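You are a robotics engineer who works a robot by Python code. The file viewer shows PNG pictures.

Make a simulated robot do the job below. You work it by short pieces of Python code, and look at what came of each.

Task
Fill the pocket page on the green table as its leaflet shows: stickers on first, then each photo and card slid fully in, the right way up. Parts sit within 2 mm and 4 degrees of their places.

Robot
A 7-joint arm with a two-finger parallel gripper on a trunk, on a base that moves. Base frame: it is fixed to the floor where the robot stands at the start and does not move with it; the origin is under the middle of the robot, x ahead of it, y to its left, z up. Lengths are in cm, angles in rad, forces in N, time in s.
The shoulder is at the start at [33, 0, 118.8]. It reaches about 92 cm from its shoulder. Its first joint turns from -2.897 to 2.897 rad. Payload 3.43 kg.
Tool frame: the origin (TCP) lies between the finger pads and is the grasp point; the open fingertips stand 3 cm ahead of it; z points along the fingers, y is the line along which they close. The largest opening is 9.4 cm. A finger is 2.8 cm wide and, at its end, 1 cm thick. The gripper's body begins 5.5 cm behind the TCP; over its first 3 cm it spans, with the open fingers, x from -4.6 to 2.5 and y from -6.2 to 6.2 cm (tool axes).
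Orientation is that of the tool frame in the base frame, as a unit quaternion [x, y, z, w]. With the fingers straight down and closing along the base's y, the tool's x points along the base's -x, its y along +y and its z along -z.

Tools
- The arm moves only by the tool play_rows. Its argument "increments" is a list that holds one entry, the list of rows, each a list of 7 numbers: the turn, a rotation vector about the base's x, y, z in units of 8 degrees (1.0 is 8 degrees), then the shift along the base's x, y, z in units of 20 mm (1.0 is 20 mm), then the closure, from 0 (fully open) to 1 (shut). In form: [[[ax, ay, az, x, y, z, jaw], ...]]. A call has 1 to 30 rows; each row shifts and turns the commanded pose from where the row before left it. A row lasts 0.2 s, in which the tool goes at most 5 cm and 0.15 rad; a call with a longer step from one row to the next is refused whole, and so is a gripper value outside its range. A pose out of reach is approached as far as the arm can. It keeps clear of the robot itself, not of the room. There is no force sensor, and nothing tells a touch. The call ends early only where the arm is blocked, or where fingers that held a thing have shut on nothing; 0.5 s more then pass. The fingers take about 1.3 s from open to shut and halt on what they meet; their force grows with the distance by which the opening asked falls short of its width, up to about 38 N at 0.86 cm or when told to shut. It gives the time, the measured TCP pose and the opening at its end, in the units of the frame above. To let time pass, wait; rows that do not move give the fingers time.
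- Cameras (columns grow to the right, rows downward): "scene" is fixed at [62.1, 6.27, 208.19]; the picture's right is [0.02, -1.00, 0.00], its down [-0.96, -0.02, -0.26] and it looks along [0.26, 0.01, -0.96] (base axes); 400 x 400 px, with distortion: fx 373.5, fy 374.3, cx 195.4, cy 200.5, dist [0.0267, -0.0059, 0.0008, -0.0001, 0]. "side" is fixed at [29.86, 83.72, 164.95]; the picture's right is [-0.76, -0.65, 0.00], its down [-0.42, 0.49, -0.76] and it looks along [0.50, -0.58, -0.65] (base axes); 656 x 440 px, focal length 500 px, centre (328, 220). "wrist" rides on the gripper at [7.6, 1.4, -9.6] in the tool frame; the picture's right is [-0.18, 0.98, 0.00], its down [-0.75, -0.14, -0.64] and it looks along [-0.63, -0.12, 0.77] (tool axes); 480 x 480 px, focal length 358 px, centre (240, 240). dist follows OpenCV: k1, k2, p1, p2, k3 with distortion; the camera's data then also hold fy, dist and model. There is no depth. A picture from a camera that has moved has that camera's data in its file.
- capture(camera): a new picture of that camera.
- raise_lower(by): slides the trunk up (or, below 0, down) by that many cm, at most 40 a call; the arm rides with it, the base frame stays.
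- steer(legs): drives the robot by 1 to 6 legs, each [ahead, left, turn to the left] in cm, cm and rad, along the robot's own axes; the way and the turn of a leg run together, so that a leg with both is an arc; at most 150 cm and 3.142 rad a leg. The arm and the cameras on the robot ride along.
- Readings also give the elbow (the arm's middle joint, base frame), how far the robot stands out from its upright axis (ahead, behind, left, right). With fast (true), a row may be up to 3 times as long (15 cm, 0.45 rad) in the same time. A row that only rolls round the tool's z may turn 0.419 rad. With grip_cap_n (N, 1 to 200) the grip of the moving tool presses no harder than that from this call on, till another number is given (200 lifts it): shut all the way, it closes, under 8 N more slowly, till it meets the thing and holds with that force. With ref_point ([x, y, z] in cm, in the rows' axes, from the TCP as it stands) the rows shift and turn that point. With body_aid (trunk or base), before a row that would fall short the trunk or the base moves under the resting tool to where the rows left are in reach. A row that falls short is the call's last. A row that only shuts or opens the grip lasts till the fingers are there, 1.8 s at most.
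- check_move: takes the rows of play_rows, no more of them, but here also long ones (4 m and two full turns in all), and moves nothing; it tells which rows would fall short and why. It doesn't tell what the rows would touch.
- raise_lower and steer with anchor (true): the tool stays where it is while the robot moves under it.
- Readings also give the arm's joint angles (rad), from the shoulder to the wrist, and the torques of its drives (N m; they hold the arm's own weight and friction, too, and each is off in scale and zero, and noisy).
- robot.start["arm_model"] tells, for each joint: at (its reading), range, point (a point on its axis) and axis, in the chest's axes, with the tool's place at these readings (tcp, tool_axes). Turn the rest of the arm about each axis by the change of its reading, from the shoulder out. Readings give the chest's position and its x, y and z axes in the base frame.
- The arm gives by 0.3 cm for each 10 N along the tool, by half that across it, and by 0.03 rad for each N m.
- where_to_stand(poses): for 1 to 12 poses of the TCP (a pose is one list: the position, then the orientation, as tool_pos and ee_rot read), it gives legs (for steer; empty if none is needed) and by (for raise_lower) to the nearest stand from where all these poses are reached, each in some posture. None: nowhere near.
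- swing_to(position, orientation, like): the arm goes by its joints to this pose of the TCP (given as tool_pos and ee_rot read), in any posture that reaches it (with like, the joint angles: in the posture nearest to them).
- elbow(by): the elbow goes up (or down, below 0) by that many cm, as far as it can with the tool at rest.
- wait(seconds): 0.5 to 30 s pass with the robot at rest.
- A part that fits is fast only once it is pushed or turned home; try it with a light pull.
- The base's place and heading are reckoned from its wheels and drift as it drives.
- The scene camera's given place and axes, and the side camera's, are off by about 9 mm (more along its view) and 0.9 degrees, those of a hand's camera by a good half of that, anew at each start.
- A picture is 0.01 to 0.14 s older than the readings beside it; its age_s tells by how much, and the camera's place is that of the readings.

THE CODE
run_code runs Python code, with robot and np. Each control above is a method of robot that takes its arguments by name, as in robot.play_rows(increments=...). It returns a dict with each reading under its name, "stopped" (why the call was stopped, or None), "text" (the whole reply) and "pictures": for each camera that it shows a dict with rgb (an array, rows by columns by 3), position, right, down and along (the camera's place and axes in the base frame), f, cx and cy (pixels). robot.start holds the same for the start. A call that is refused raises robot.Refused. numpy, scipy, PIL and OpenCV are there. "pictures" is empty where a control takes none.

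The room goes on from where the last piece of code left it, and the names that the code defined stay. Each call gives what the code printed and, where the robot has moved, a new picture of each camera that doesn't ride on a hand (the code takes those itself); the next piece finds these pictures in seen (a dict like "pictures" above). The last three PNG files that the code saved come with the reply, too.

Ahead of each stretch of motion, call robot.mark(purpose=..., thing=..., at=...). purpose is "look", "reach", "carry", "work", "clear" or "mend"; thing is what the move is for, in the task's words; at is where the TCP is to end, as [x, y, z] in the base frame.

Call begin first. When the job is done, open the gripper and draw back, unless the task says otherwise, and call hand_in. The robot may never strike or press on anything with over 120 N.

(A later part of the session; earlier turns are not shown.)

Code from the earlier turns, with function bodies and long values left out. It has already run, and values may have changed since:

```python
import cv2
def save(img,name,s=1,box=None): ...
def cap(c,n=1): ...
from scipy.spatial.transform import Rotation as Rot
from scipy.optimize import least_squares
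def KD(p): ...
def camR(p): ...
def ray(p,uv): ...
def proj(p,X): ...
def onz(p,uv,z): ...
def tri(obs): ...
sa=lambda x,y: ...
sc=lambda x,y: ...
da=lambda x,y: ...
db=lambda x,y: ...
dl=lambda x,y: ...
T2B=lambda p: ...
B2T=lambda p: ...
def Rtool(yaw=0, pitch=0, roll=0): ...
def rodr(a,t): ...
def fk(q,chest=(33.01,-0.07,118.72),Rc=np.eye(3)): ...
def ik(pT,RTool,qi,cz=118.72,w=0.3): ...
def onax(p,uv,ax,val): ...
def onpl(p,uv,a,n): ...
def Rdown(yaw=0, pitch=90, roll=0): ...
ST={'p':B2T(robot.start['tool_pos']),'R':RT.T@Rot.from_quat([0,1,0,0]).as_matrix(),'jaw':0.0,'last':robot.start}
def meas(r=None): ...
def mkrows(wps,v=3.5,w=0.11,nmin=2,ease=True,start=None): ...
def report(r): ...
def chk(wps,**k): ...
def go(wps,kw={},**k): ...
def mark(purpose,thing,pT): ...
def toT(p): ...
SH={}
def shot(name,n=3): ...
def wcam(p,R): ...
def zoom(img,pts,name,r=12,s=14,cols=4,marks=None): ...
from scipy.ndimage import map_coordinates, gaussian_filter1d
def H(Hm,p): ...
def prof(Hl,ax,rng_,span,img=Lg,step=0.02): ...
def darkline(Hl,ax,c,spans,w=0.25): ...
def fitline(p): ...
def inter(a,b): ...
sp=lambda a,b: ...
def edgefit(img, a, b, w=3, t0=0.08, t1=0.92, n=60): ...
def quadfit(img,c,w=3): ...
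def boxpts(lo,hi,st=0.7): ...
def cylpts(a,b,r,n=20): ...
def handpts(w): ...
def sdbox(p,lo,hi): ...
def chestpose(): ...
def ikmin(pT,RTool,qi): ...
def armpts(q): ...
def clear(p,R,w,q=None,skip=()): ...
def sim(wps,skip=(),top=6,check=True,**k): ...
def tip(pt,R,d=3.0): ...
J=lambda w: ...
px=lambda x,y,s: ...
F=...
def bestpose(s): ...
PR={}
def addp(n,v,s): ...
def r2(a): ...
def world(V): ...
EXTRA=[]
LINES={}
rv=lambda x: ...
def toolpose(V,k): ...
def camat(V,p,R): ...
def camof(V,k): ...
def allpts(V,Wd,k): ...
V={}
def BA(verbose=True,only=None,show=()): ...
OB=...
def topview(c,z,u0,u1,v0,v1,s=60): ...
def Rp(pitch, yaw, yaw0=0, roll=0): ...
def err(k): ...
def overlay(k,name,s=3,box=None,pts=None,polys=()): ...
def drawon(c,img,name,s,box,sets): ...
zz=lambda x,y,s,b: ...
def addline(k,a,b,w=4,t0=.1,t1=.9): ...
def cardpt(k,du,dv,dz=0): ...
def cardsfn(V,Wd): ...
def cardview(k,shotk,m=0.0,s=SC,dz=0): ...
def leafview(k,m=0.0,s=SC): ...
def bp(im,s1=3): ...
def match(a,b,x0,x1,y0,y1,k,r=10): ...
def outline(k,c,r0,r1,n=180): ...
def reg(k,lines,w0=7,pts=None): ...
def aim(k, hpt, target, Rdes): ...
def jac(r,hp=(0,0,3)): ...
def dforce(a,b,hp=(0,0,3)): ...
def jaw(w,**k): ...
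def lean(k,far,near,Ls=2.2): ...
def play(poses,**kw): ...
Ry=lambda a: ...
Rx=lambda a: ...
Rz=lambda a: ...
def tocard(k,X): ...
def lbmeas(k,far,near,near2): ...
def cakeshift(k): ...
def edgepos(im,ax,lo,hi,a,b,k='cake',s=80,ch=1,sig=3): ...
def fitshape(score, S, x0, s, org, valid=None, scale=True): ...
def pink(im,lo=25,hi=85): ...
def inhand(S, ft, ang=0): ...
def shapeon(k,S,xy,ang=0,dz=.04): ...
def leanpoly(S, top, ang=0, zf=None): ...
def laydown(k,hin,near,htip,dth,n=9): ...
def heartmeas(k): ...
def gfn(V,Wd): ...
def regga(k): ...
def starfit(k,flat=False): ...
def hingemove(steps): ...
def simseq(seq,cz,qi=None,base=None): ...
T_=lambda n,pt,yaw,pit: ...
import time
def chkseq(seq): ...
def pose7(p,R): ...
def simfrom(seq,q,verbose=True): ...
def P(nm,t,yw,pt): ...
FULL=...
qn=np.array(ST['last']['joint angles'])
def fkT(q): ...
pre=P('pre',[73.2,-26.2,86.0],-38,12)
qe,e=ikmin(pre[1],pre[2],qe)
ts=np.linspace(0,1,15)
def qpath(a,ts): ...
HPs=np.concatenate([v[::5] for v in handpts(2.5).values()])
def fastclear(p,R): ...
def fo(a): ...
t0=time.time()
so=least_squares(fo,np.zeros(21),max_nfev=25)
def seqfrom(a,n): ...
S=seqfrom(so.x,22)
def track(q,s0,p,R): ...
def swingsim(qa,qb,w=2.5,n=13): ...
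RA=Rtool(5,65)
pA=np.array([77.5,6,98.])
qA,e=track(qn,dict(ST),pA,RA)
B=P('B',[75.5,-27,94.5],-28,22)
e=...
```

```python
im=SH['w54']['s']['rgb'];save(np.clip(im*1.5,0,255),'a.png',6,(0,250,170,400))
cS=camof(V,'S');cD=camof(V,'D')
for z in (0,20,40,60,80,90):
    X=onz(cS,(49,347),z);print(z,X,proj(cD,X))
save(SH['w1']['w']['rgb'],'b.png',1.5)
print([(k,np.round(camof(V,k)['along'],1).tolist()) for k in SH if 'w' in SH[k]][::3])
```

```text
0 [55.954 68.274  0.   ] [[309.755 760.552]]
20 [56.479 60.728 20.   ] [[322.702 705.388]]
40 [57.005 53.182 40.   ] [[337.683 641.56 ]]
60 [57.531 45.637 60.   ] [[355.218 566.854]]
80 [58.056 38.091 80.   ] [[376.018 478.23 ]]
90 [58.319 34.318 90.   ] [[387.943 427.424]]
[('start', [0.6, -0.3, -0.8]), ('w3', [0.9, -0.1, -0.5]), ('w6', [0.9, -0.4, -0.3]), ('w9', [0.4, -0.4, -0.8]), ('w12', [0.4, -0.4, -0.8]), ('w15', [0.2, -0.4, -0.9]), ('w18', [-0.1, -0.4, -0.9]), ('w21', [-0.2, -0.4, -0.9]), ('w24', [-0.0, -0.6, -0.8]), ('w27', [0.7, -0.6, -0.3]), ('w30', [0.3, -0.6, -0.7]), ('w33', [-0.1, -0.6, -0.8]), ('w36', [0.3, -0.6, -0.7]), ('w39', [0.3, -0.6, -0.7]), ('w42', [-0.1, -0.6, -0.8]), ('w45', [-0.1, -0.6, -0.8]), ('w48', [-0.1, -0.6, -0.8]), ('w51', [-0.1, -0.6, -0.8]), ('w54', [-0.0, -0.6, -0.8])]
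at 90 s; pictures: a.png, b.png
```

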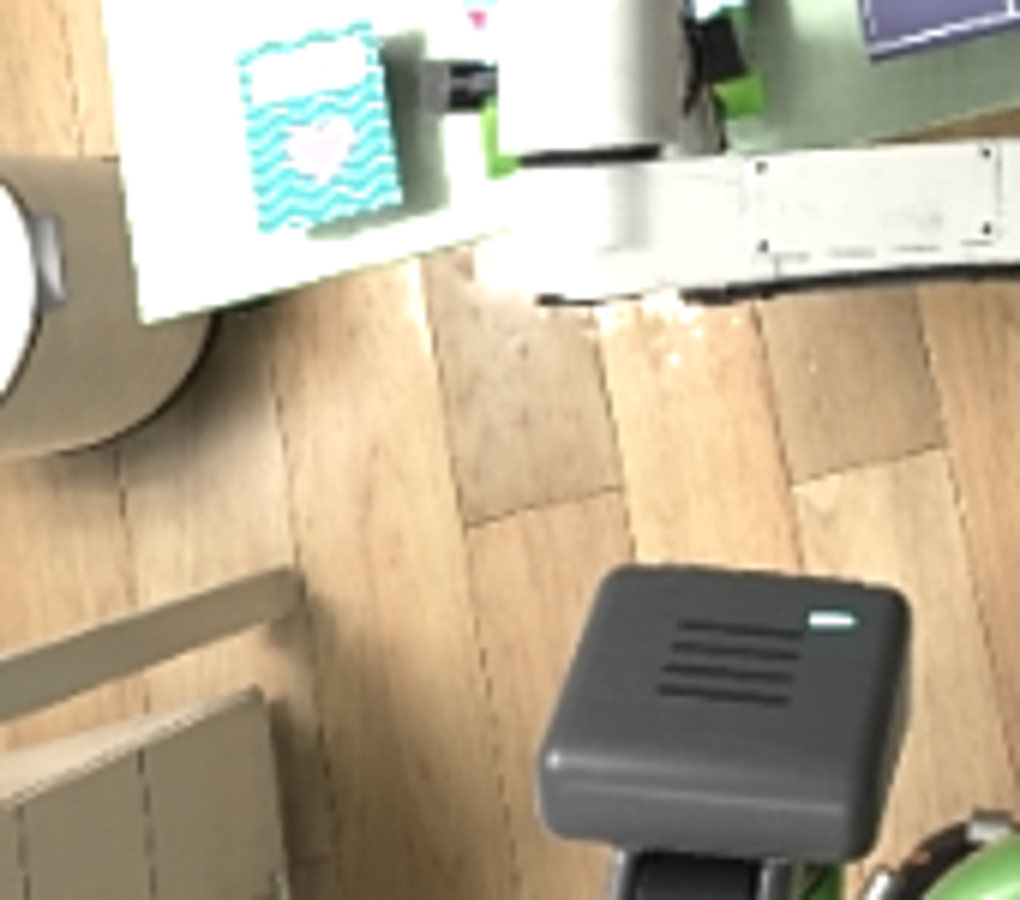

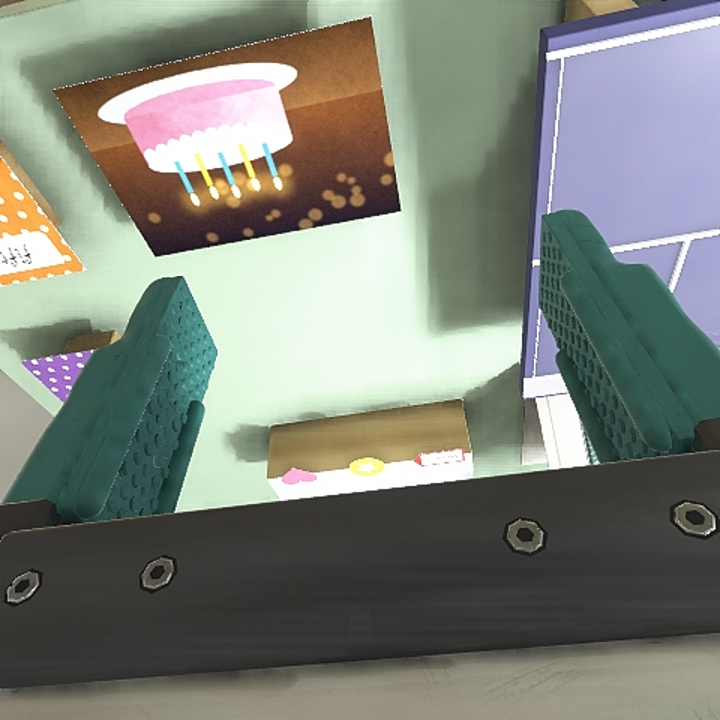

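```python
RA=Rtool(10,66);pA=np.array([77.5,5,96.5]);qA,e=track(qn,dict(ST),pA,RA);print(qA,e)
for B in (P('B',[72.5,-27,89],-32,10),P('B',[73,-27,87.5],-35,10)):
    qB,e=ikmin(B[1],B[2],np.array([1.55,0.85,-2.15,2.4,2.55,1.35,-0.35]));qB,e=ikmin(B[1],B[2],qB);print(qB,e)
    swingsim(qA,qB,3.2)
    simfrom([B]+FULL[:7],qB)
sim([([78,10.5,92.5],Rtool(2,80),None),(pA,RA,J(2.6))])
```

```text
[ 0.395  1.032 -1.454  2.322  0.791 -1.892  2.786] 0.0010492578184573868
[ 1.615  0.898 -2.139  2.489  2.567  1.322 -0.3  ] 7.336938643834776e-07
0.0 [77.5  5.  96.5] dev 0.0 [ 0.4   0.07 -0.91] ('flo', 'board') 5.2 elbow [ 59. -25. 100.]
0.08 [75.5  7.5 94.1] dev 4.0 [ 0.28  0.31 -0.91] ('flo', 'board') 4.9 elbow [ 57. -28.  99.]
0.17 [73.1  9.8 93.3] dev 7.2 [ 0.16  0.54 -0.82] ('flo', 'garden') 6.5 elbow [ 55. -30.  99.]
0.25 [71.1 11.6 94.2] dev 9.5 [ 0.07  0.75 -0.66] ('flo', 'garden') 8.2 elbow [ 53. -32.  98.]
0.33 [70.  12.4 96.5] dev 10.5 [ 0.06  0.9  -0.43] ('motor', 'board') 9.4 elbow [ 50. -34.  98.]
0.42 [70.2 11.8 99.5] dev 10.5 [ 0.13  0.98 -0.17] ('motor', 'board') 10.3 elbow [ 47. -35.  97.]
0.5 [ 71.6   9.6 102.4] dev 9.5 [0.27 0.96 0.08] ('body', 'board') 10.8 elbow [ 44. -36.  97.]
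0.58 [ 73.8   5.6 104.4] dev 8.8 [0.47 0.84 0.27] ('body', 'board') 10.7 elbow [ 41. -37.  96.]
0.67 [ 76.1  -0.1 104.9] dev 9.3 [0.68 0.63 0.38] ('body', 'board') 10.0 elbow [ 38. -38.  96.]
0.75 [ 77.5  -6.9 103.4] dev 9.7 [0.86 0.34 0.38] ('body', 'board') 8.7 elbow [ 35. -38.  95.]
0.83 [ 77.3 -14.  100. ] dev 8.6 [0.96 0.02 0.27] ('rail', 'board') 6.6 elbow [ 32. -37.  95.]
0.92 [ 74.8 -20.4  95.1] dev 5.4 [ 0.96 -0.28  0.07] ('flo', 'board') 4.5 elbow [ 29. -37.  94.]
1.0 [ 70.  -25.4  89.5] dev 0.0 [ 0.84 -0.52 -0.17] ('flo', 'cake') 4.8 elbow [ 26. -36.  94.]
B         [ 1.61  0.9  -2.14  2.49  2.57  1.32 -0.3 ] 0.0
pre       [ 1.55  0.71 -2.29  2.24  2.11  1.38 -0.14] err 0.0 dq 0.17 ('rail', 'table') 4.1 elbow [ 36. -22.  89.]
pick      [ 1.51  0.7  -2.18  2.17  2.17  1.31 -0.13] err 0.0 dq 0.05 ('rail', 'table') 1.6 elbow [ 37. -22.  89.]
up        [ 1.5   0.73 -2.06  2.32  2.3   1.35 -0.29] err 0.0 dq 0.06 ('cam', 'board') 3.9 elbow [ 38. -23.  90.]
mid       [ 1.1  -0.06 -1.83  2.28  1.88  1.3  -0.79] err 0.01 dq 0.17 ('rail', 'board') 3.1 elbow [35.  4. 82.]
in0       [ 1.53 -0.72 -2.21  1.5   1.35  1.14 -0.48] err 0.01 dq 0.14 ('rail', 'garden') 4.2 elbow [35. 26. 92.]
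in0       [ 1.54 -0.7  -2.21  1.42  1.34  1.14 -0.39] err 0.0 dq 0.05 ('rail', 'garden') 0.7 elbow [35. 26. 92.]
in1       [ 1.49 -0.48 -2.05  1.79  1.63  1.01 -0.63] err 0.0 dq 0.09 ('rail', 'garden') 0.7 elbow [35. 19. 87.]
[ 1.596  0.842 -2.155  2.442  2.508  1.36  -0.296] 7.994199054091664e-07
0.0 [77.5  5.  96.5] dev 0.0 [ 0.4   0.07 -0.91] ('flo', 'board') 5.2 elbow [ 59. -25. 100.]
0.08 [75.6  7.6 94. ] dev 4.1 [ 0.28  0.31 -0.91] ('flo', 'board') 4.9 elbow [ 57. -28.  99.]
0.17 [73.3 10.  93.1] dev 7.4 [ 0.16  0.55 -0.82] ('flo', 'garden') 6.2 elbow [ 55. -30.  99.]
0.25 [71.4 11.9 93.9] dev 9.6 [ 0.08  0.76 -0.65] ('flo', 'garden') 7.8 elbow [ 52. -32.  98.]
0.33 [70.5 12.8 96.2] dev 10.5 [ 0.07  0.91 -0.42] ('motor', 'board') 8.9 elbow [ 50. -33.  97.]
0.42 [70.9 12.2 99.1] dev 10.1 [ 0.15  0.98 -0.15] ('motor', 'board') 9.7 elbow [ 47. -35.  97.]
0.5 [ 72.5   9.9 101.9] dev 8.8 [0.29 0.95 0.1 ] ('body', 'board') 9.9 elbow [ 44. -36.  96.]
0.58 [ 74.8   5.7 103.8] dev 7.8 [0.49 0.82 0.29] ('body', 'board') 9.7 elbow [ 41. -36.  95.]
0.67 [ 77.1  -0.1 104.1] dev 8.7 [0.7  0.59 0.39] ('body', 'board') 8.8 elbow [ 38. -37.  95.]
0.75 [ 78.5  -7.  102.4] dev 9.4 [0.87 0.3  0.38] ('body', 'board') 7.3 elbow [ 35. -37.  94.]
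0.83 [ 78.1 -14.1  98.7] dev 8.5 [ 0.96 -0.02  0.27] ('rail', 'board') 5.1 elbow [ 33. -36.  94.]
0.92 [ 75.5 -20.5  93.7] dev 5.4 [ 0.94 -0.32  0.07] ('flo', 'board') 2.9 elbow [ 30. -36.  93.]
1.0 [ 70.6 -25.3  88. ] dev 0.0 [ 0.81 -0.56 -0.17] ('flo', 'cake') 3.7 elbow [ 27. -35.  92.]
B         [ 1.6   0.84 -2.15  2.44  2.51  1.36 -0.3 ] 0.0
pre       [ 1.54  0.71 -2.28  2.23  2.12  1.39 -0.13] err 0.0 dq 0.21 ('rail', 'table') 4.1 elbow [ 37. -22.  89.]
pick      [ 1.5   0.71 -2.18  2.17  2.17  1.32 -0.12] err 0.0 dq 0.05 ('rail', 'table') 1.6 elbow [ 38. -22.  89.]
up        [ 1.49  0.74 -2.06  2.32  2.3   1.36 -0.28] err 0.0 dq 0.06 ('cam', 'board') 3.9 elbow [ 38. -24.  90.]
mid       [ 1.07 -0.06 -1.8   2.28  1.87  1.29 -0.79] err 0.01 dq 0.19 ('rail', 'board') 3.1 elbow [35.  4. 82.]
in0       [ 1.52 -0.73 -2.2   1.5   1.34  1.13 -0.48] err 0.01 dq 0.14 ('rail', 'garden') 4.2 elbow [35. 26. 92.]
in0       [ 1.54 -0.7  -2.2   1.42  1.33  1.14 -0.39] err 0.0 dq 0.05 ('rail', 'garden') 0.7 elbow [35. 26. 92.]
in1       [ 1.48 -0.49 -2.03  1.79  1.62  1.   -0.64] err 0.0 dq 0.09 ('rail', 'garden') 0.7 elbow [35. 19. 87.]
6 rows; end q [ 0.4   1.03 -1.46  2.32  0.79 -1.89  2.79] ik err 0.0
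   [(('flo', 'garden'), (3.81, 0)), (('fup', 'garden'), (4.25, 0)), (('flo', 'board'), (5.35, 5)), (('fup', 'board'), (6.78, 2)), (('flo', 'table'), (7.31, 0)), (('flo', 'pedestal'), (7.72, 5))]
6 rows: every row is in reach
at 90 s; pictures: scene, side
```

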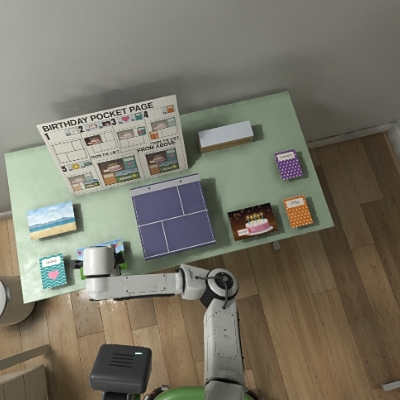

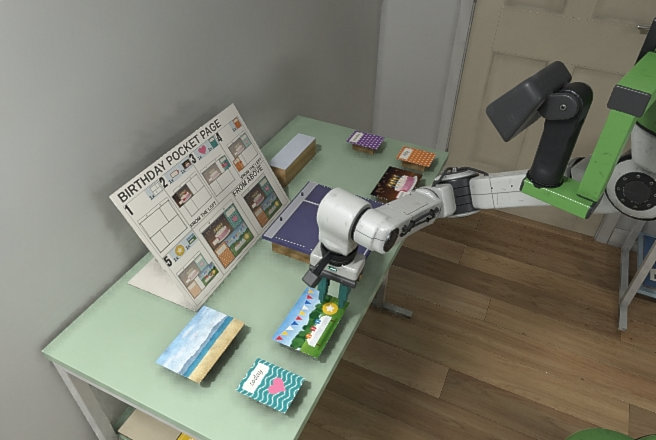

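```python
B=P('B',[72.5,-27,89],-32,10)
qB,e=ikmin(B[1],B[2],np.array([1.55,0.85,-2.15,2.4,2.55,1.35,-0.35]));qB,e=ikmin(B[1],B[2],qB)
mark('reach','cake photo',tip([77.3,-28.7,83.45],Rtool(-40)))
r=go([([78,10.5,92.5],Rtool(2,80),None),(pA,RA,J(2.2))])
qa=np.array(r['joint angles']);cl=min(min(clear(*fkT(q)[:2],2.2,q).values()) for q in np.linspace(qa,qB,30));print(cl)
if cl>3.5 and not r['stopped']:
    p7=pose7(B[1],B[2])
    r=robot.swing_to(position=p7[:3],orientation=p7[3:],like=qB.tolist());ST.update(p=B[1].copy(),R=B[2].copy());report(r)
shot('w55',6);save(SH['w55']['w'],'w.png',2)
```

```text
t 91.2 stopped None meas [77.603  4.988 96.46 ] err [ 0.103 -0.012 -0.04 ] rot err deg [-0.077  0.016 -0.095] w 2.32
   q [0.4, 1.028, -1.459, 2.321, 0.785, -1.89, 2.782] tau [-0.29, 14.03, 6.89, 1.38, -1.24, 0.34, -0.05] chest [32.95, -0.12, 118.68] base [0.0, 0.2, 0.002]
3.221698547973171
at 91 s; pictures: scene, side, w.png
```

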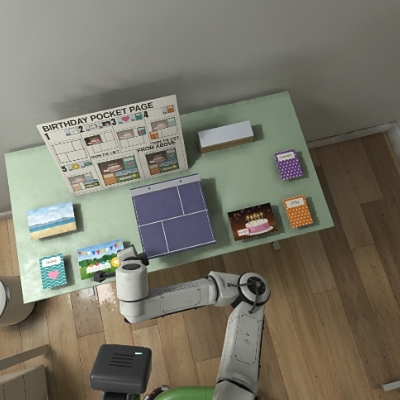

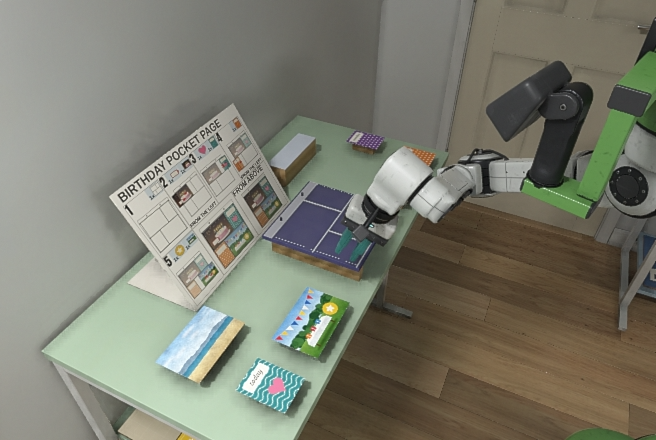

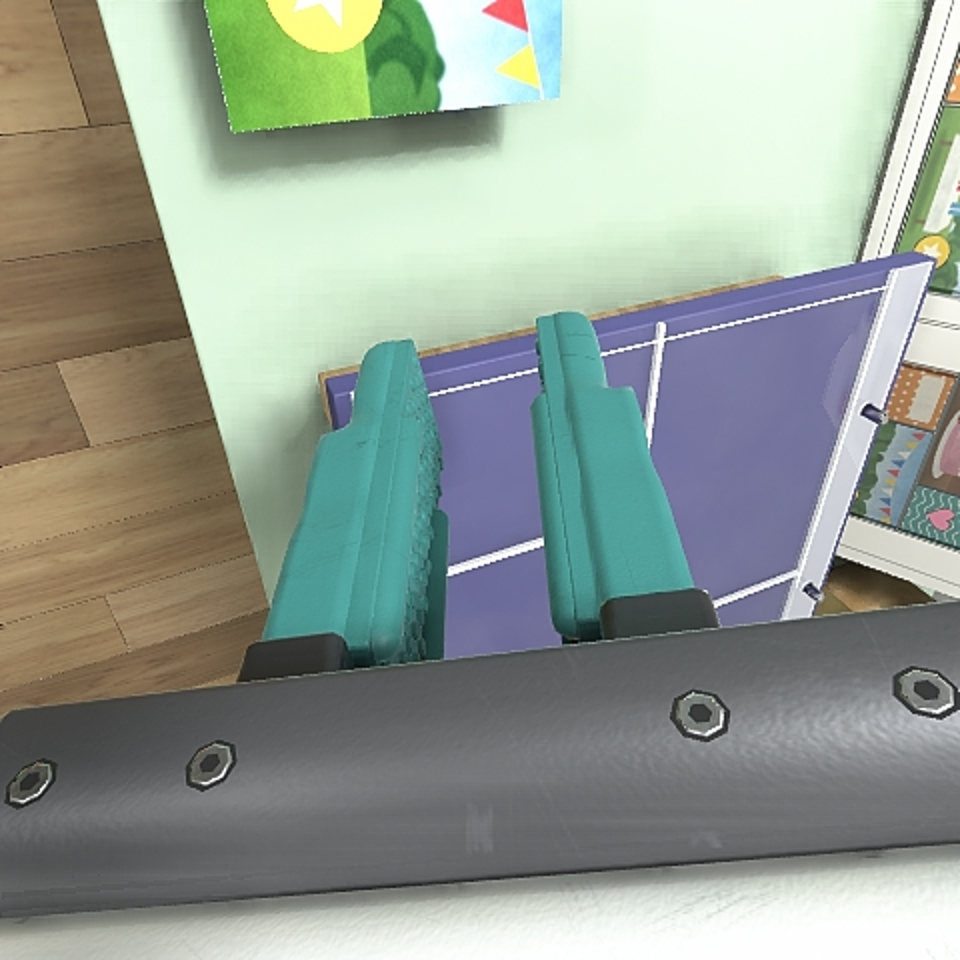

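```python
save(SH['w55']['w'],'a.png',6,(295,110,480,200))
B=P('B',[71.9,-27.3,89.8],-32,9)
qB,e=ikmin(B[1],B[2],np.array([1.55,0.85,-2.15,2.4,2.55,1.35,-0.35]));qB,e=ikmin(B[1],B[2],qB)
cl=min(min(clear(*fkT(q)[:2],2.2,q).values()) for q in np.linspace(qa,qB,40));print(cl,qB,e)
if cl>3.5 and qB[3]<2.53:
    p7=pose7(B[1],B[2])
    r=robot.swing_to(position=p7[:3],orientation=p7[3:],like=qB.tolist());ST.update(p=B[1].copy(),R=B[2].copy());report(r)
shot('w56',6);save(SH['w56']['w'],'w.png',2)
```

```text
4.39052246884977 [ 1.634  0.915 -2.15   2.512  2.553  1.32  -0.292] 1.0811481606184983e-06
t 96.4 stopped None meas [ 69.455 -25.803  90.18 ] err [ 0.067 -0.073 -0.089] rot err deg [ 0.216 -0.112  0.114] w 2.32
   q [1.637, 0.922, -2.157, 2.51, 2.548, 1.316, -0.279] tau [-0.41, 7.92, 5.68, 5.08, -0.76, -0.17, -0.11] chest [32.97, 0.03, 118.71] base [0.0, 0.2, 0.002]
at 96 s; pictures: scene, side, a.png, w.png
```

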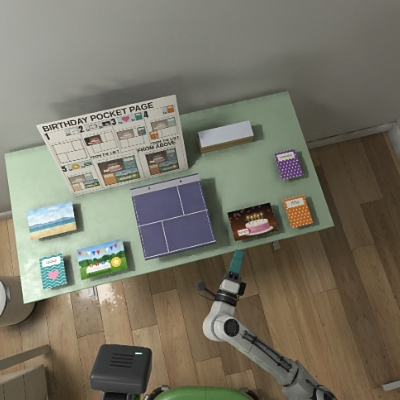

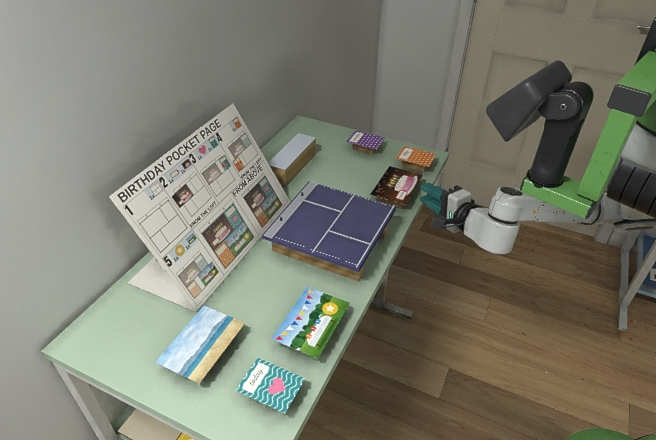

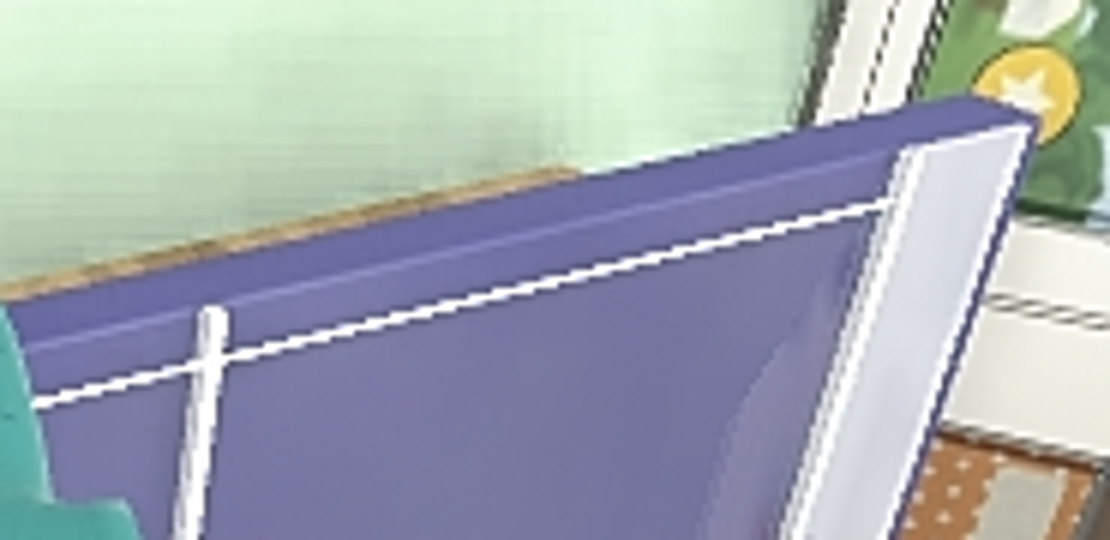

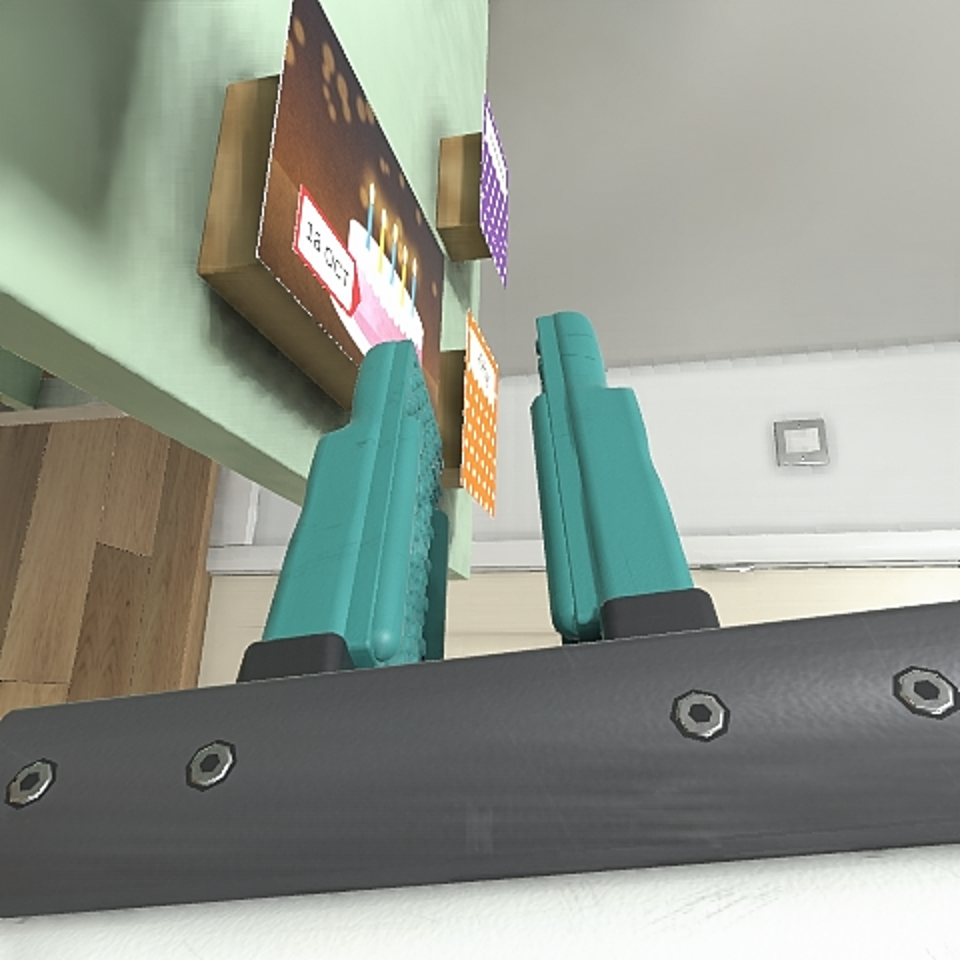

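```python
print(list(PR)); print(list(F),list(LINES))
print([k for k in world(V)])
overlay('w56','a.png',3.5,(90,0,330,300))
```

```text
['he', 'S', 'D', 'fw', 'zt', 'zc', 'fing', 'cake', 'or', 'te', 'ga', 'be', 'pg', 'pgg', 'st', 'lb', 'lbg', 'star', 'tabBR', 'tabFR', 'tabBL', 'lfTL', 'lfTR', 'lfBL', 'lfH', 'e_w4', 'e_w2', 'e_w1', 'e_w3', 'e_w5', 'e_w6', 'e_w7', 'csz', 'e_w8', 'e_w9', 'e_w10', 'e_w25', 'e_w26', 'e_w27', 'e_w28', 'e_w39', 'e_w36']
['w4', 'w2', 'w1', 'w3', 'S', 'D', 'w5', 'w6', 'w7', 'w8', 'w25', 'w26', 'w28', 'w39', 'w36'] ['w5', 'w6', 'w7', 'w4', 'w8', 'w1', 'w9', 'w10', 'w25', 'w26', 'w27', 'w28', 'w39', 'w36']
['cakeFL', 'cakeFR', 'cakeBL', 'cakeBR', 'orFL', 'orFR', 'orBL', 'orBR', 'teFL', 'teFR', 'teBL', 'teBR', 'gaFL', 'gaFR', 'gaBL', 'gaBR', 'beFL', 'beFR', 'beBL', 'beBR', 'pgT1', 'pgT2', 'pgT3', 'pgT4', 'pgFL', 'pgFR', 'pgML', 'pgMR', 'pgBR', 'pgBL', 'lipMR', 'lipFR', 'lipBR', 'lipML', 'lipFL', 'lipBL', 'bdFR', 'bdFR0', 'bdBR', 'bdFL', 'bdFL0', 'bdBL', 'bdBL0', 'bdBR0', 'stFL', 'stFL0', 'stFR', 'stFR0', 'stBL', 'stBL0', 'stBR', 'stBR0', 'lbFL', 'lbBL', 'lbBR', 'lbFR', 'lbT', 'star', 'tabBR', 'tabFR', 'tabBL', 'lfTL', 'lfTR', 'lfBL', 'lfH', 'gaP0', 'gaP1', 'gaP2', 'gaP3', 'gaP4', 'gaP5', 'gaP6', 'gaP7']
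at 96 s; pictures: a.png
```

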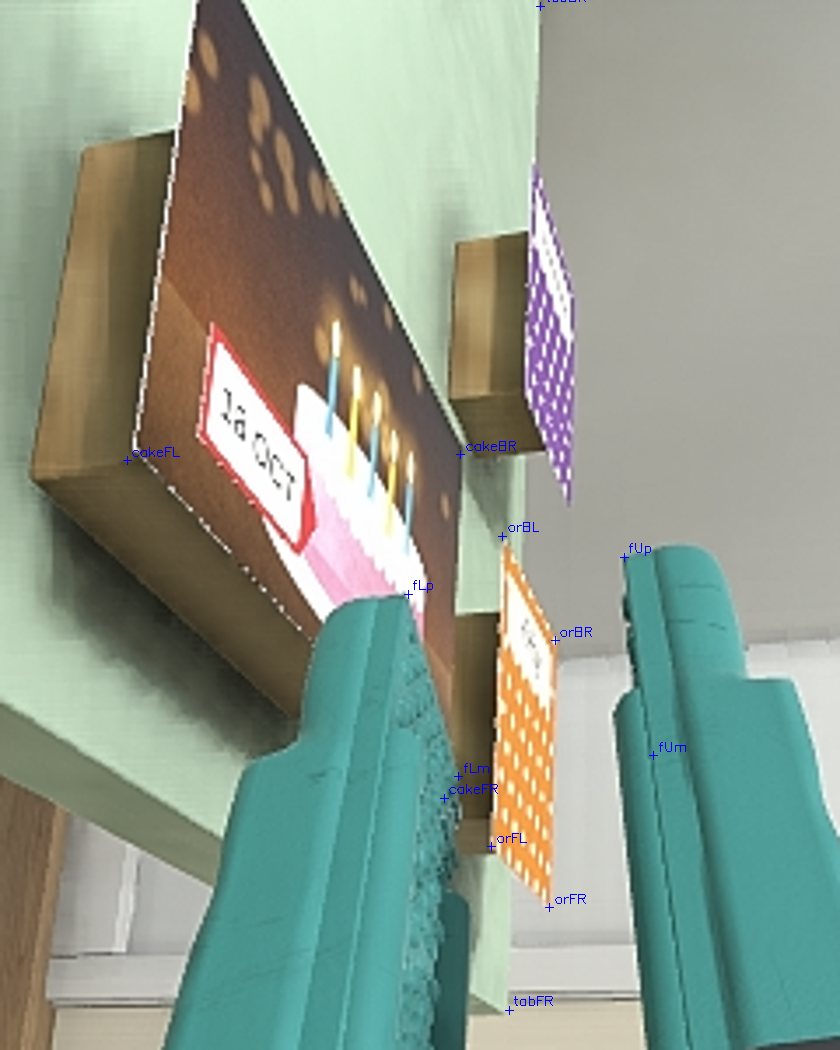

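```python
print(V['csz'])
SZ={'cake':(15.22,10.15),'ga':(15.22,10.15),'te':(7.62,10.15),'or':(7.62,10.15)}
def cpose(k): return np.r_[V[k][:2],V['zc'][0]],Rz(np.degrees(V[k][2]))
def corners(k,p,R):
    w,h=SZ[k];return np.array([[-h/2,w/2,0],[-h/2,-w/2,0],[h/2,-w/2,0],[h/2,w/2,0]])@R.T+p # FL FR BR BL
def cam(k,which):
    if which=='w': return camof(V,k)
    c=camof(V,which.upper())
    if k is not None: c['rgb']=SH[k][which]['rgb']
    return c
TS=20
def gettex(k,c,p,R,s=TS,m=0):
    w,h=SZ[k];nx,ny=int(round((w+2*m)*s)),int(round((h+2*m)*s));xs=(np.arange(nx)+.5-nx/2)/s;ys=-(np.arange(ny)+.5-ny/2)/s;X,Y=np.meshgrid(xs,ys)
    if m==0: X=np.clip(X,-w/2+.22,w/2-.22);Y=np.clip(Y,-h/2+.22,h/2-.22)
    uv=proj(c,np.c_[Y.ravel(),-X.ravel(),0*X.ravel()]@R.T+p).reshape(ny,nx,2).astype(np.float32)
    return cv2.remap(c['rgb'].astype(np.float32),uv[...,0],uv[...,1],cv2.INTER_CUBIC)
def handmask(c,k,shape,which,grow=3):
    m=np.zeros(shape[:2],np.uint8)
    if k is None: return m>0
    p,R=toolpose(V,k);parts=handpts(SH[k]['r']['gripper_width'])
    if which=='w':
        w=SH[k]['r']['gripper_width']/2;parts={}
        for s in (1,-1): parts[s]=boxpts([-1.4,w,0.5],[1.4,w+1,3])*[1,s,1];parts[2*s]=boxpts([-1.55,w,-5.5],[1.55,w+1.5,0.7])*[1,s,1]
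        cv2.fillConvexPoly(m,np.array([[0,350],[480,295],[480,480],[0,480]]),1)
    for n,v in parts.items(): cv2.fillConvexPoly(m,cv2.convexHull(np.round(proj(c,v@R.T+p)).astype(np.int32)),1)
    return cv2.dilate(m,np.ones((grow,grow),np.uint8))>0
class PF:
    def __init__(s,card,k,which,p,R,bg=None,ss=4,band=2.2,tex=None,valid=None,extra=None):
        s.c=c=cam(k,which);s.card=card;s.ss=ss;s.which=which;uv=proj(c,corners(card,p,R));H,W=c['rgb'].shape[:2]
        x0,y0=np.maximum(0,np.floor(uv.min(0))-7).astype(int);x1,y1=np.minimum([W,H],np.ceil(uv.max(0))+8).astype(int);s.box=(x0,y0,x1,y1)
        X,Y=np.meshgrid(x0+(np.arange((x1-x0)*ss)+.5)/ss-.5,y0+(np.arange((y1-y0)*ss)+.5)/ss-.5);K,D=KD(c)
        n=cv2.undistortPoints(np.c_[X.ravel(),Y.ravel()][:,None],K,D)[:,0];s.d=(np.c_[n,np.ones(len(n))]@camR(c).T).reshape(*X.shape,3)
        s.img=c['rgb'][y0:y1,x0:x1].astype(float);s.px=np.linalg.norm(p-c['position'])/c['f']
        s.tex=cv2.GaussianBlur(TEX[card] if tex is None else tex,(0,0),max(.3,TS*s.px/ss*.5));s.valid=VAL.get(card) if valid is None else valid
        T,a,vv=s.rend(p,R,.3,0,True);ins=(a>.5).astype(np.uint8);do=cv2.distanceTransform(1-ins,cv2.DIST_L2,5);di=cv2.distanceTransform(ins,cv2.DIST_L2,5)
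        hm=handmask(c,k,c['rgb'].shape,which)
        if extra is not None: hm=hm|extra(c)
        hm=hm[y0:y1,x0:x1]
        s.m=((do<=band) if band>0 else (di>=-band))&~hm&(vv<.02)
        if bg is None:
            wt=((do>2)&(do<4.5)&~hm).astype(float);s.bg=cv2.GaussianBlur(s.img*wt[...,None],(0,0),1.8)/(cv2.GaussianBlur(wt,(0,0),1.8)[...,None]+1e-9)
        else:
            b=cam(bg,which)['rgb'][y0:y1,x0:x1].astype(float);wt=((do>2)&(do<4.5)&~hm).astype(float)
            s.bg=b*(cv2.GaussianBlur(s.img*wt[...,None],(0,0),1.8)+1e-9)/(cv2.GaussianBlur(b*wt[...,None],(0,0),1.8)+1e-9)
    def rend(s,p,R,sg,um,val=False):
        o=(s.c['position']-p)@R;d=s.d@R;t=-o[2]/d[...,2];y=o[0]+t*d[...,0];x=-(o[1]+t*d[...,1]);w,h=SZ[s.card];ny,nx=s.tex.shape[:2]
        mx=(x*TS+nx/2-.5).astype(np.float32);my=(-y*TS+ny/2-.5).astype(np.float32)
        T=np.stack([map_coordinates(s.tex[...,i],[my,mx],order=1,mode='nearest') for i in range(3)],-1).astype(float)
        gx=np.hypot(*np.gradient(x));gy=np.hypot(*np.gradient(y));a=np.clip((w/2-np.abs(x))/gx+.5,0,1)*np.clip((h/2-np.abs(y))/gy+.5,0,1)*(t>0)
        def ds(A):
            A=cv2.resize(cv2.GaussianBlur(A,(25,25),abs(sg)*s.ss+1e-3),s.img.shape[1::-1],interpolation=cv2.INTER_AREA)
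            return A+um*(A-cv2.GaussianBlur(A,(0,0),1.2))
        if val: return ds(T*a[...,None]),ds(a),(ds(a*(1-cv2.remap(s.valid,mx,my,cv2.INTER_LINEAR,borderMode=cv2.BORDER_REPLICATE))) if s.valid is not None else ds(a)*0)
        return ds(T*a[...,None]),ds(a)
    def res(s,p,R,sg,um,full=False):
        T,a=s.rend(p,R,sg,um);A=np.dstack([T,a]);y=s.img-(1-a[...,None])*s.bg
        co=np.linalg.lstsq(A[s.m],y[s.m],rcond=None)[0];e=y-A@co
        if full: return s.img-e,e*s.m[...,None]
        e=e[s.m];Y=e@[.3,.59,.11];return np.r_[Y,.3*(e[:,0]-Y),.3*(e[:,2]-Y)]
def fitcard(card,k,p,R,cams='sd',dof=(0,1,5),bg=None,band=2.2,prior=None,show=None,it=2,**kw):
    dof=list(dof)
    for _ in range(it):
        fs=[PF(card,k,w,p,R,bg if w!='w' else None,band=band,ss=4 if w!='w' else 2,**kw) for w in cams]
        def un(x):
            e=np.zeros(6);e[dof]=x[:len(dof)];return p+e[:3],rv(e[3:]*.1)@R
        def fn(x):
            pp,RR=un(x);n=len(dof);e=np.concatenate([f.res(pp,RR,*x[n+2*i:n+2*i+2]) for i,f in enumerate(fs)])/8
            e=np.sign(e)*np.sqrt(2*(np.sqrt(1+e*e)-1))
            return e if prior is None else np.r_[e,prior(pp,RR)]
        x0=np.r_[np.zeros(len(dof)),[.5,.2]*len(cams)]
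        def jc(x):
            f0=fn(x);return np.array([(fn(x+.01*np.eye(len(x))[i])-f0)/.01 for i in range(len(x))]).T
        so=least_squares(fn,x0,jac=jc,max_nfev=12,ftol=1e-4);pn,Rn=un(so.x);p,R=pn,Rn
    sd=np.sqrt(np.diag(np.linalg.pinv(so.jac.T@so.jac)))[:len(dof)]
    print(card,k,cams,'p',p,'rot',np.degrees(Rot.from_matrix(R).as_rotvec()),'sd',sd,'blur',so.x[len(dof):],'rms',round(np.sqrt(np.mean(so.fun**2))*8,1))
    if show:
        rows=[]
        for i,f in enumerate(fs):
            m,e=f.res(p,R,*so.x[len(dof)+2*i:len(dof)+2*i+2],full=True);t=np.clip(np.hstack([f.img,m,128+3*e]),0,255).astype(np.uint8);rows.append(cv2.resize(t,(1500,int(1500*t.shape[0]/t.shape[1])),interpolation=cv2.INTER_CUBIC))
        save(np.vstack(rows),show)
    return p,R
TEX={};VAL={}
TEX['cake']=gettex('cake',camof(V,'w1'),*cpose('cake'))
def stmask(k,x,y,a,b):
    ny,nx=TEX[k].shape[:2];X,Y=np.meshgrid((np.arange(nx)+.5-nx/2)/TS,-(np.arange(ny)+.5-ny/2)/TS);return 1-((np.abs(X-x)<a)&(np.abs(Y-y)<b)).astype(np.float32)
VAL['cake']=stmask('cake',-3.6,-2.6,3.1,1.7)
t0=time.time();print(cpose('cake')[0],np.degrees(V['cake'][2]))
for k in (None,'w55','w56'):
    for w in 'sd': fitcard('cake',k,*cpose('cake'),cams=w) if (k,w)!=('w55','d') else 0
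pc=fitcard('cake','w56',*cpose('cake'),show='a.png');print(time.time()-t0)
```

```text
[15.218 10.148  7.633]
[ 81.122 -35.411  83.472] 0.20315942864540978
cake None s p [ 81.174 -35.367  83.472] rot [0.    0.    0.218] sd [0.003 0.005 0.008] blur [0.406 0.232] rms 3.6
cake None d p [ 81.148 -35.425  83.472] rot [0.    0.    0.481] sd [0.004 0.007 0.009] blur [0.371 0.276] rms 4.2
cake w55 s p [ 81.395 -35.396  83.472] rot [0.    0.    0.181] sd [0.003 0.005 0.008] blur [0.413 0.241] rms 3.6
cake w56 s p [ 81.395 -35.396  83.472] rot [0.    0.    0.192] sd [0.003 0.005 0.008] blur [0.416 0.249] rms 3.7
cake w56 d p [ 81.373 -35.452  83.472] rot [0.    0.    0.402] sd [0.004 0.007 0.01 ] blur [0.384 0.316] rms 4.2
cake w56 sd p [ 81.385 -35.414  83.472] rot [0.    0.    0.262] sd [0.002 0.004 0.007] blur [0.419 0.249 0.389 0.31 ] rms 4.0
7.519878387451172
at 96 s; pictures: a.png
```

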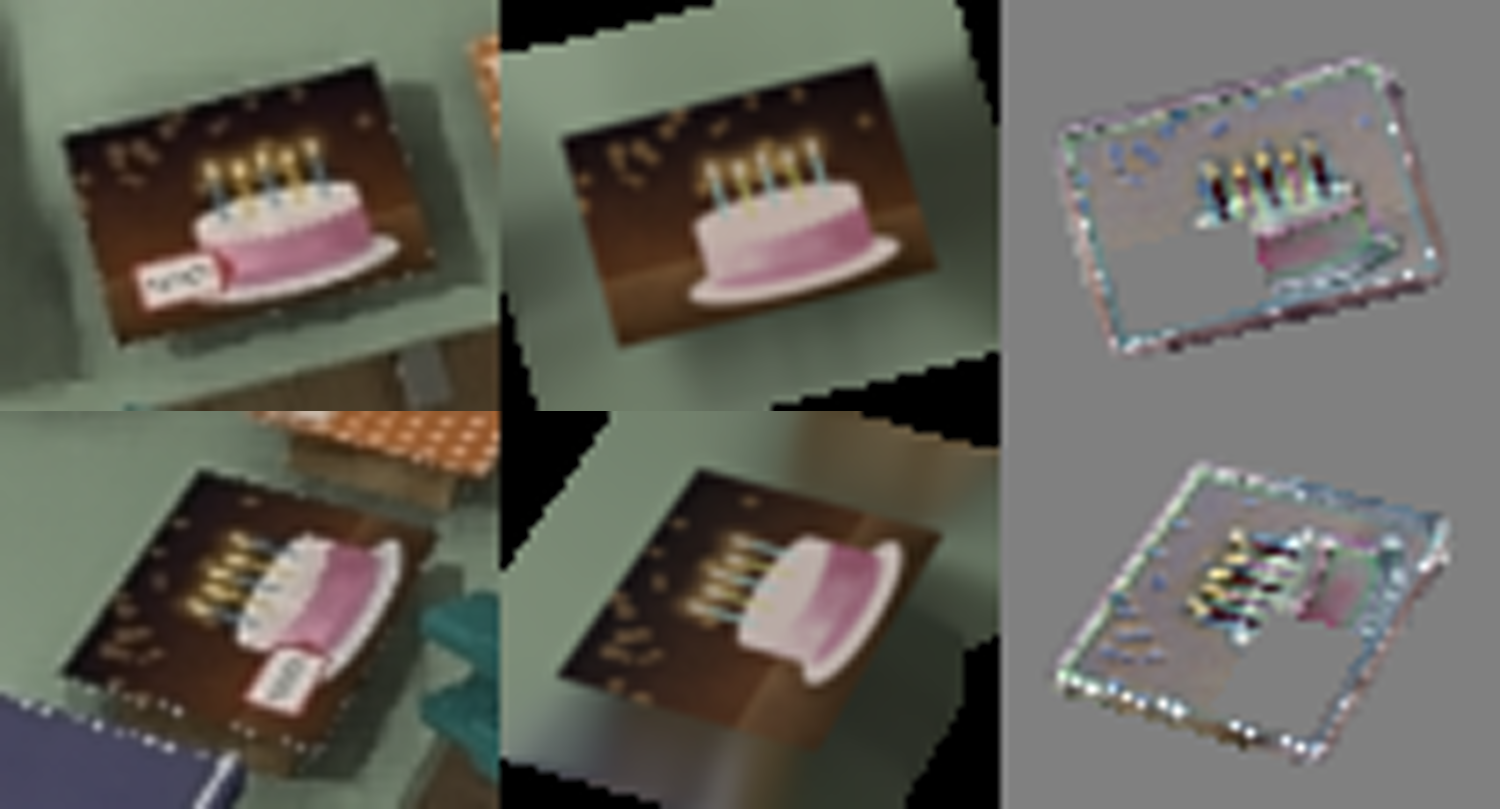

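```python
CP={'cake':(np.array([81.345,-35.44,83.472]),Rz(0.16))}
Rg=Rtool(-40,0);cn=corners('cake',*CP['cake'])[0];tg=cn+1.3*Rg[:,2]-0.23*Rg[:,0]+[0,0,-0.02];print(cn,tg)
off=np.array([0.1,-0.06,-0.09]);pg_=tip(tg,Rg)-off
W=[(pg_-3.6*Rg[:,2]+[0,0,0.7],Rtool(-39,1),None),(pg_-2*Rg[:,2],Rg,None,1.5),(pg_,Rg,None,1.0)]
sim(W,v=2.5)
r=go(W,v=2.5)
shot('w57',6);save(SH['w57']['w'],'w.png',2)
```

```text
[ 76.249 -27.844  83.472] [ 77.097 -28.856  83.452]
8 rows; end q [ 1.52  0.71 -2.17  2.17  2.17  1.3  -0.13] ik err 0.0
   [(('flo', 'cake'), (-0.9, 7)), (('flo', 'table'), (0.94, 4)), (('fup', 'cake'), (1.14, 5)), (('rail', 'table'), (1.64, 7)), (('body', 'table'), (3.04, 7)), (('cam', 'board'), (3.23, 7))]
8 rows: every row is in reach
t 98.3 stopped None meas [ 74.65  -26.893  83.53 ] err [-0.048 -0.026 -0.012] rot err deg [0.155 0.048 0.202] w 2.32
   q [1.539, 0.696, -2.178, 2.164, 2.169, 1.279, -0.129] tau [0.2, 7.28, 4.35, 5.75, -0.99, -0.19, 0.0] chest [32.97, 0.03, 118.71] base [0.0, 0.2, 0.002]
at 98 s; pictures: scene, side, w.png
```

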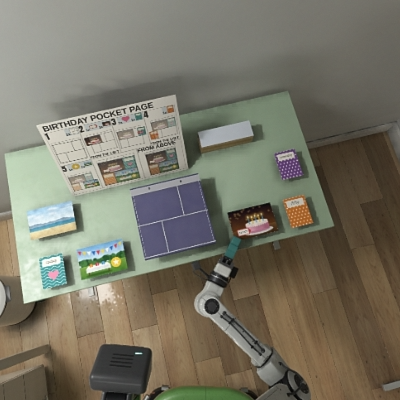

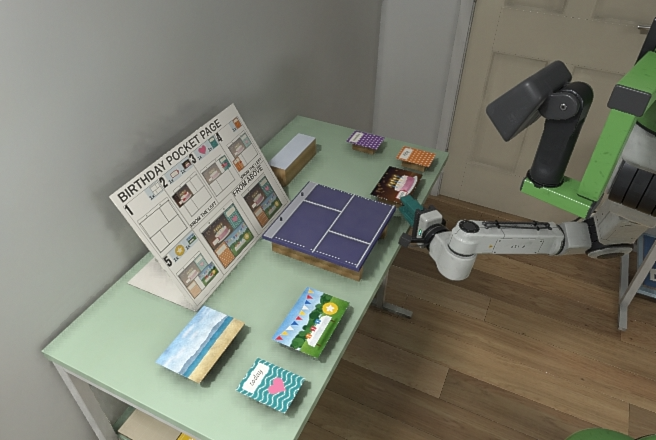

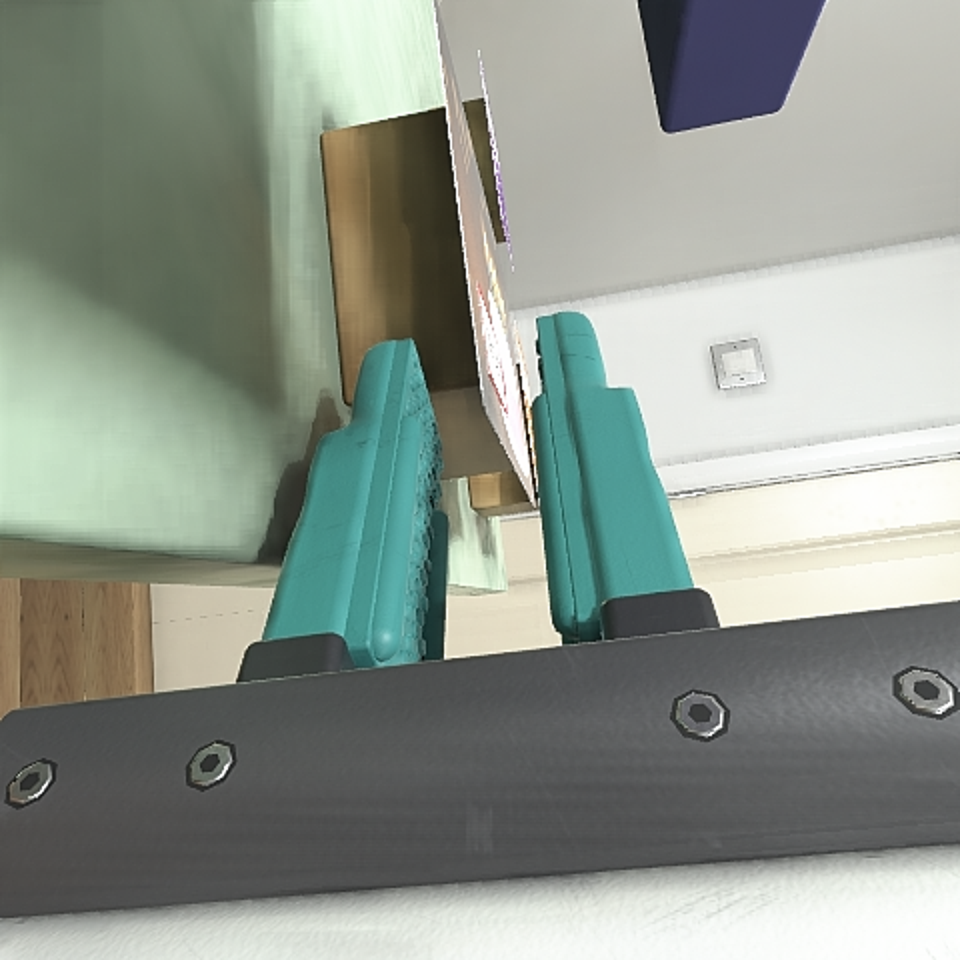

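```python
def exCP(V,Wd):
    for k,(p,R) in CP.items():
        for n,X in zip(('FL','FR','BR','BL'),corners(k,p,R)): Wd[k+'2'+n]=X
EXTRA.append(exCP)
overlay('w57','a.png',4,(150,0,420,310))
c=camof(V,'w57');o=world(V);nm=['cake2FL','cake2FR','bdFR','bdFR0','cake2BR','tabFR'];print(proj(c,[o[n] for n in nm]))
zoom(c,proj(c,[o[n] for n in nm[:4]]),'b.png',r=10,s=18)
```

```text
[[240.947 205.439]
 [266.857 254.19 ]
 [390.52   57.068]
 [332.542  68.453]
 [250.897 137.151]
 [253.785 293.399]]
at 98 s; pictures: a.png, b.png
```

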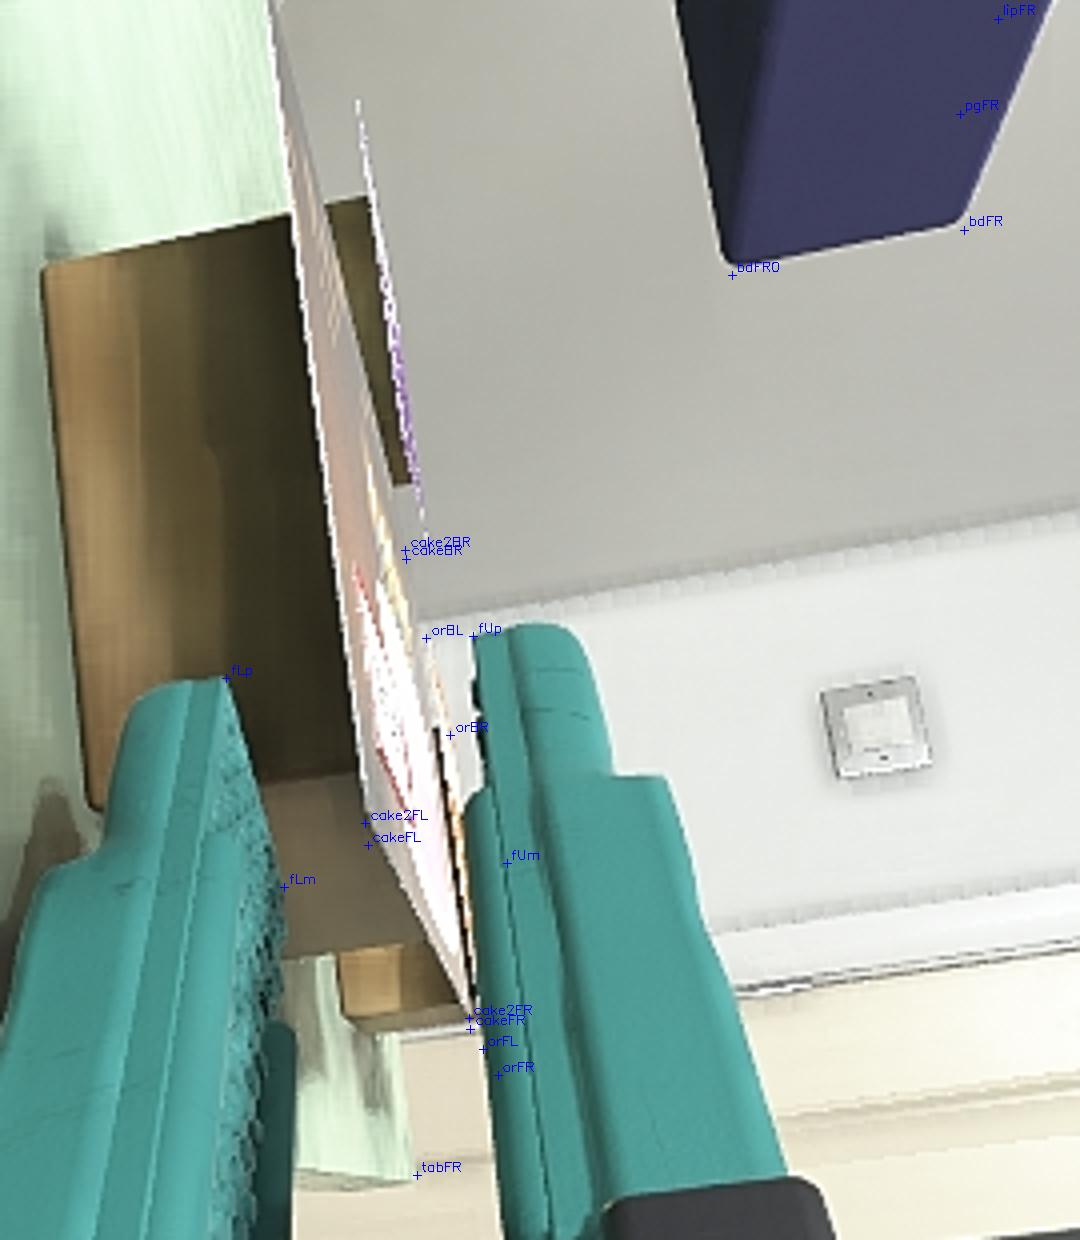

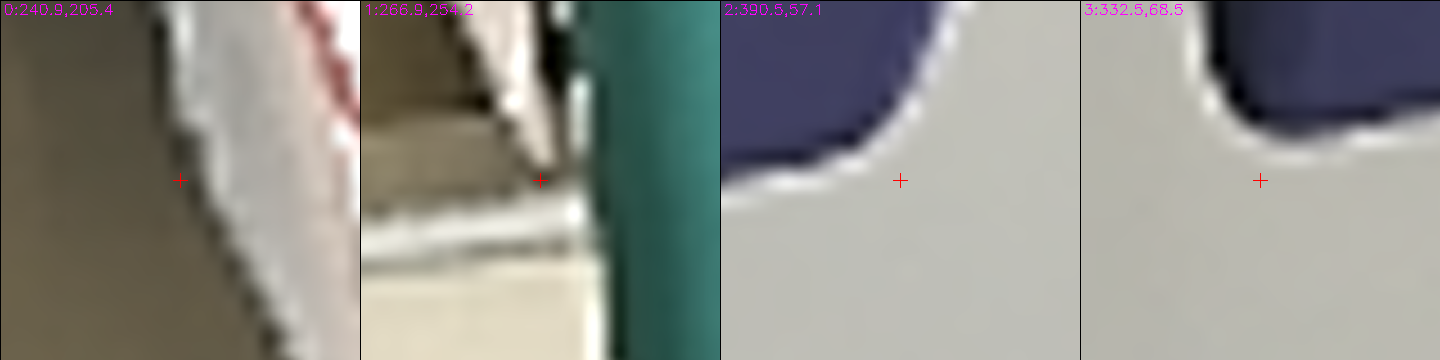

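```python
def exCP0(V,Wd):
    for k,(p,R) in CP.items():
        for n,X in zip(('FL','FR','BR','BL'),corners(k,p-.04*R[:,2],R)): Wd[k+'2'+n+'0']=X
EXTRA.append(exCP0)
print(toolpose(V,'w57')[0])
p,R=reg('w57',[('cake2FL0','cake2BL0',.05,.85),('cake2FL0','cake2FR0',.05,.7)],w0=2.5,pts={'cake2FR':(267.6,254.0)})
print(p,np.degrees(Rot.from_matrix(R@Rg.T).as_rotvec()));print((corners('cake',*CP['cake'])-p)@R)
ST['last']['text']
```

```text
[ 74.751 -26.903  83.525]
rms 0.23577331579813698 {}
e_w57 [-0.037 -0.014 -0.059  0.    -0.001  0.001] +- [0.037 0.068 0.015 0.002 0.002 0.002]
rms 0.23077405805777995 {}
e_w57 [-0.036 -0.013 -0.059  0.    -0.     0.001] +- [0.037 0.068 0.015 0.002 0.002 0.002]
[ 74.716 -26.916  83.465] [0.125 0.016 0.213]
[[  0.268   0.009   1.772]
 [-11.4     0.042  11.545]
 [ -4.883   0.045  19.326]
 [  6.785   0.012   9.553]]
at 98 s; pictures: none, as the robot has not moved
```

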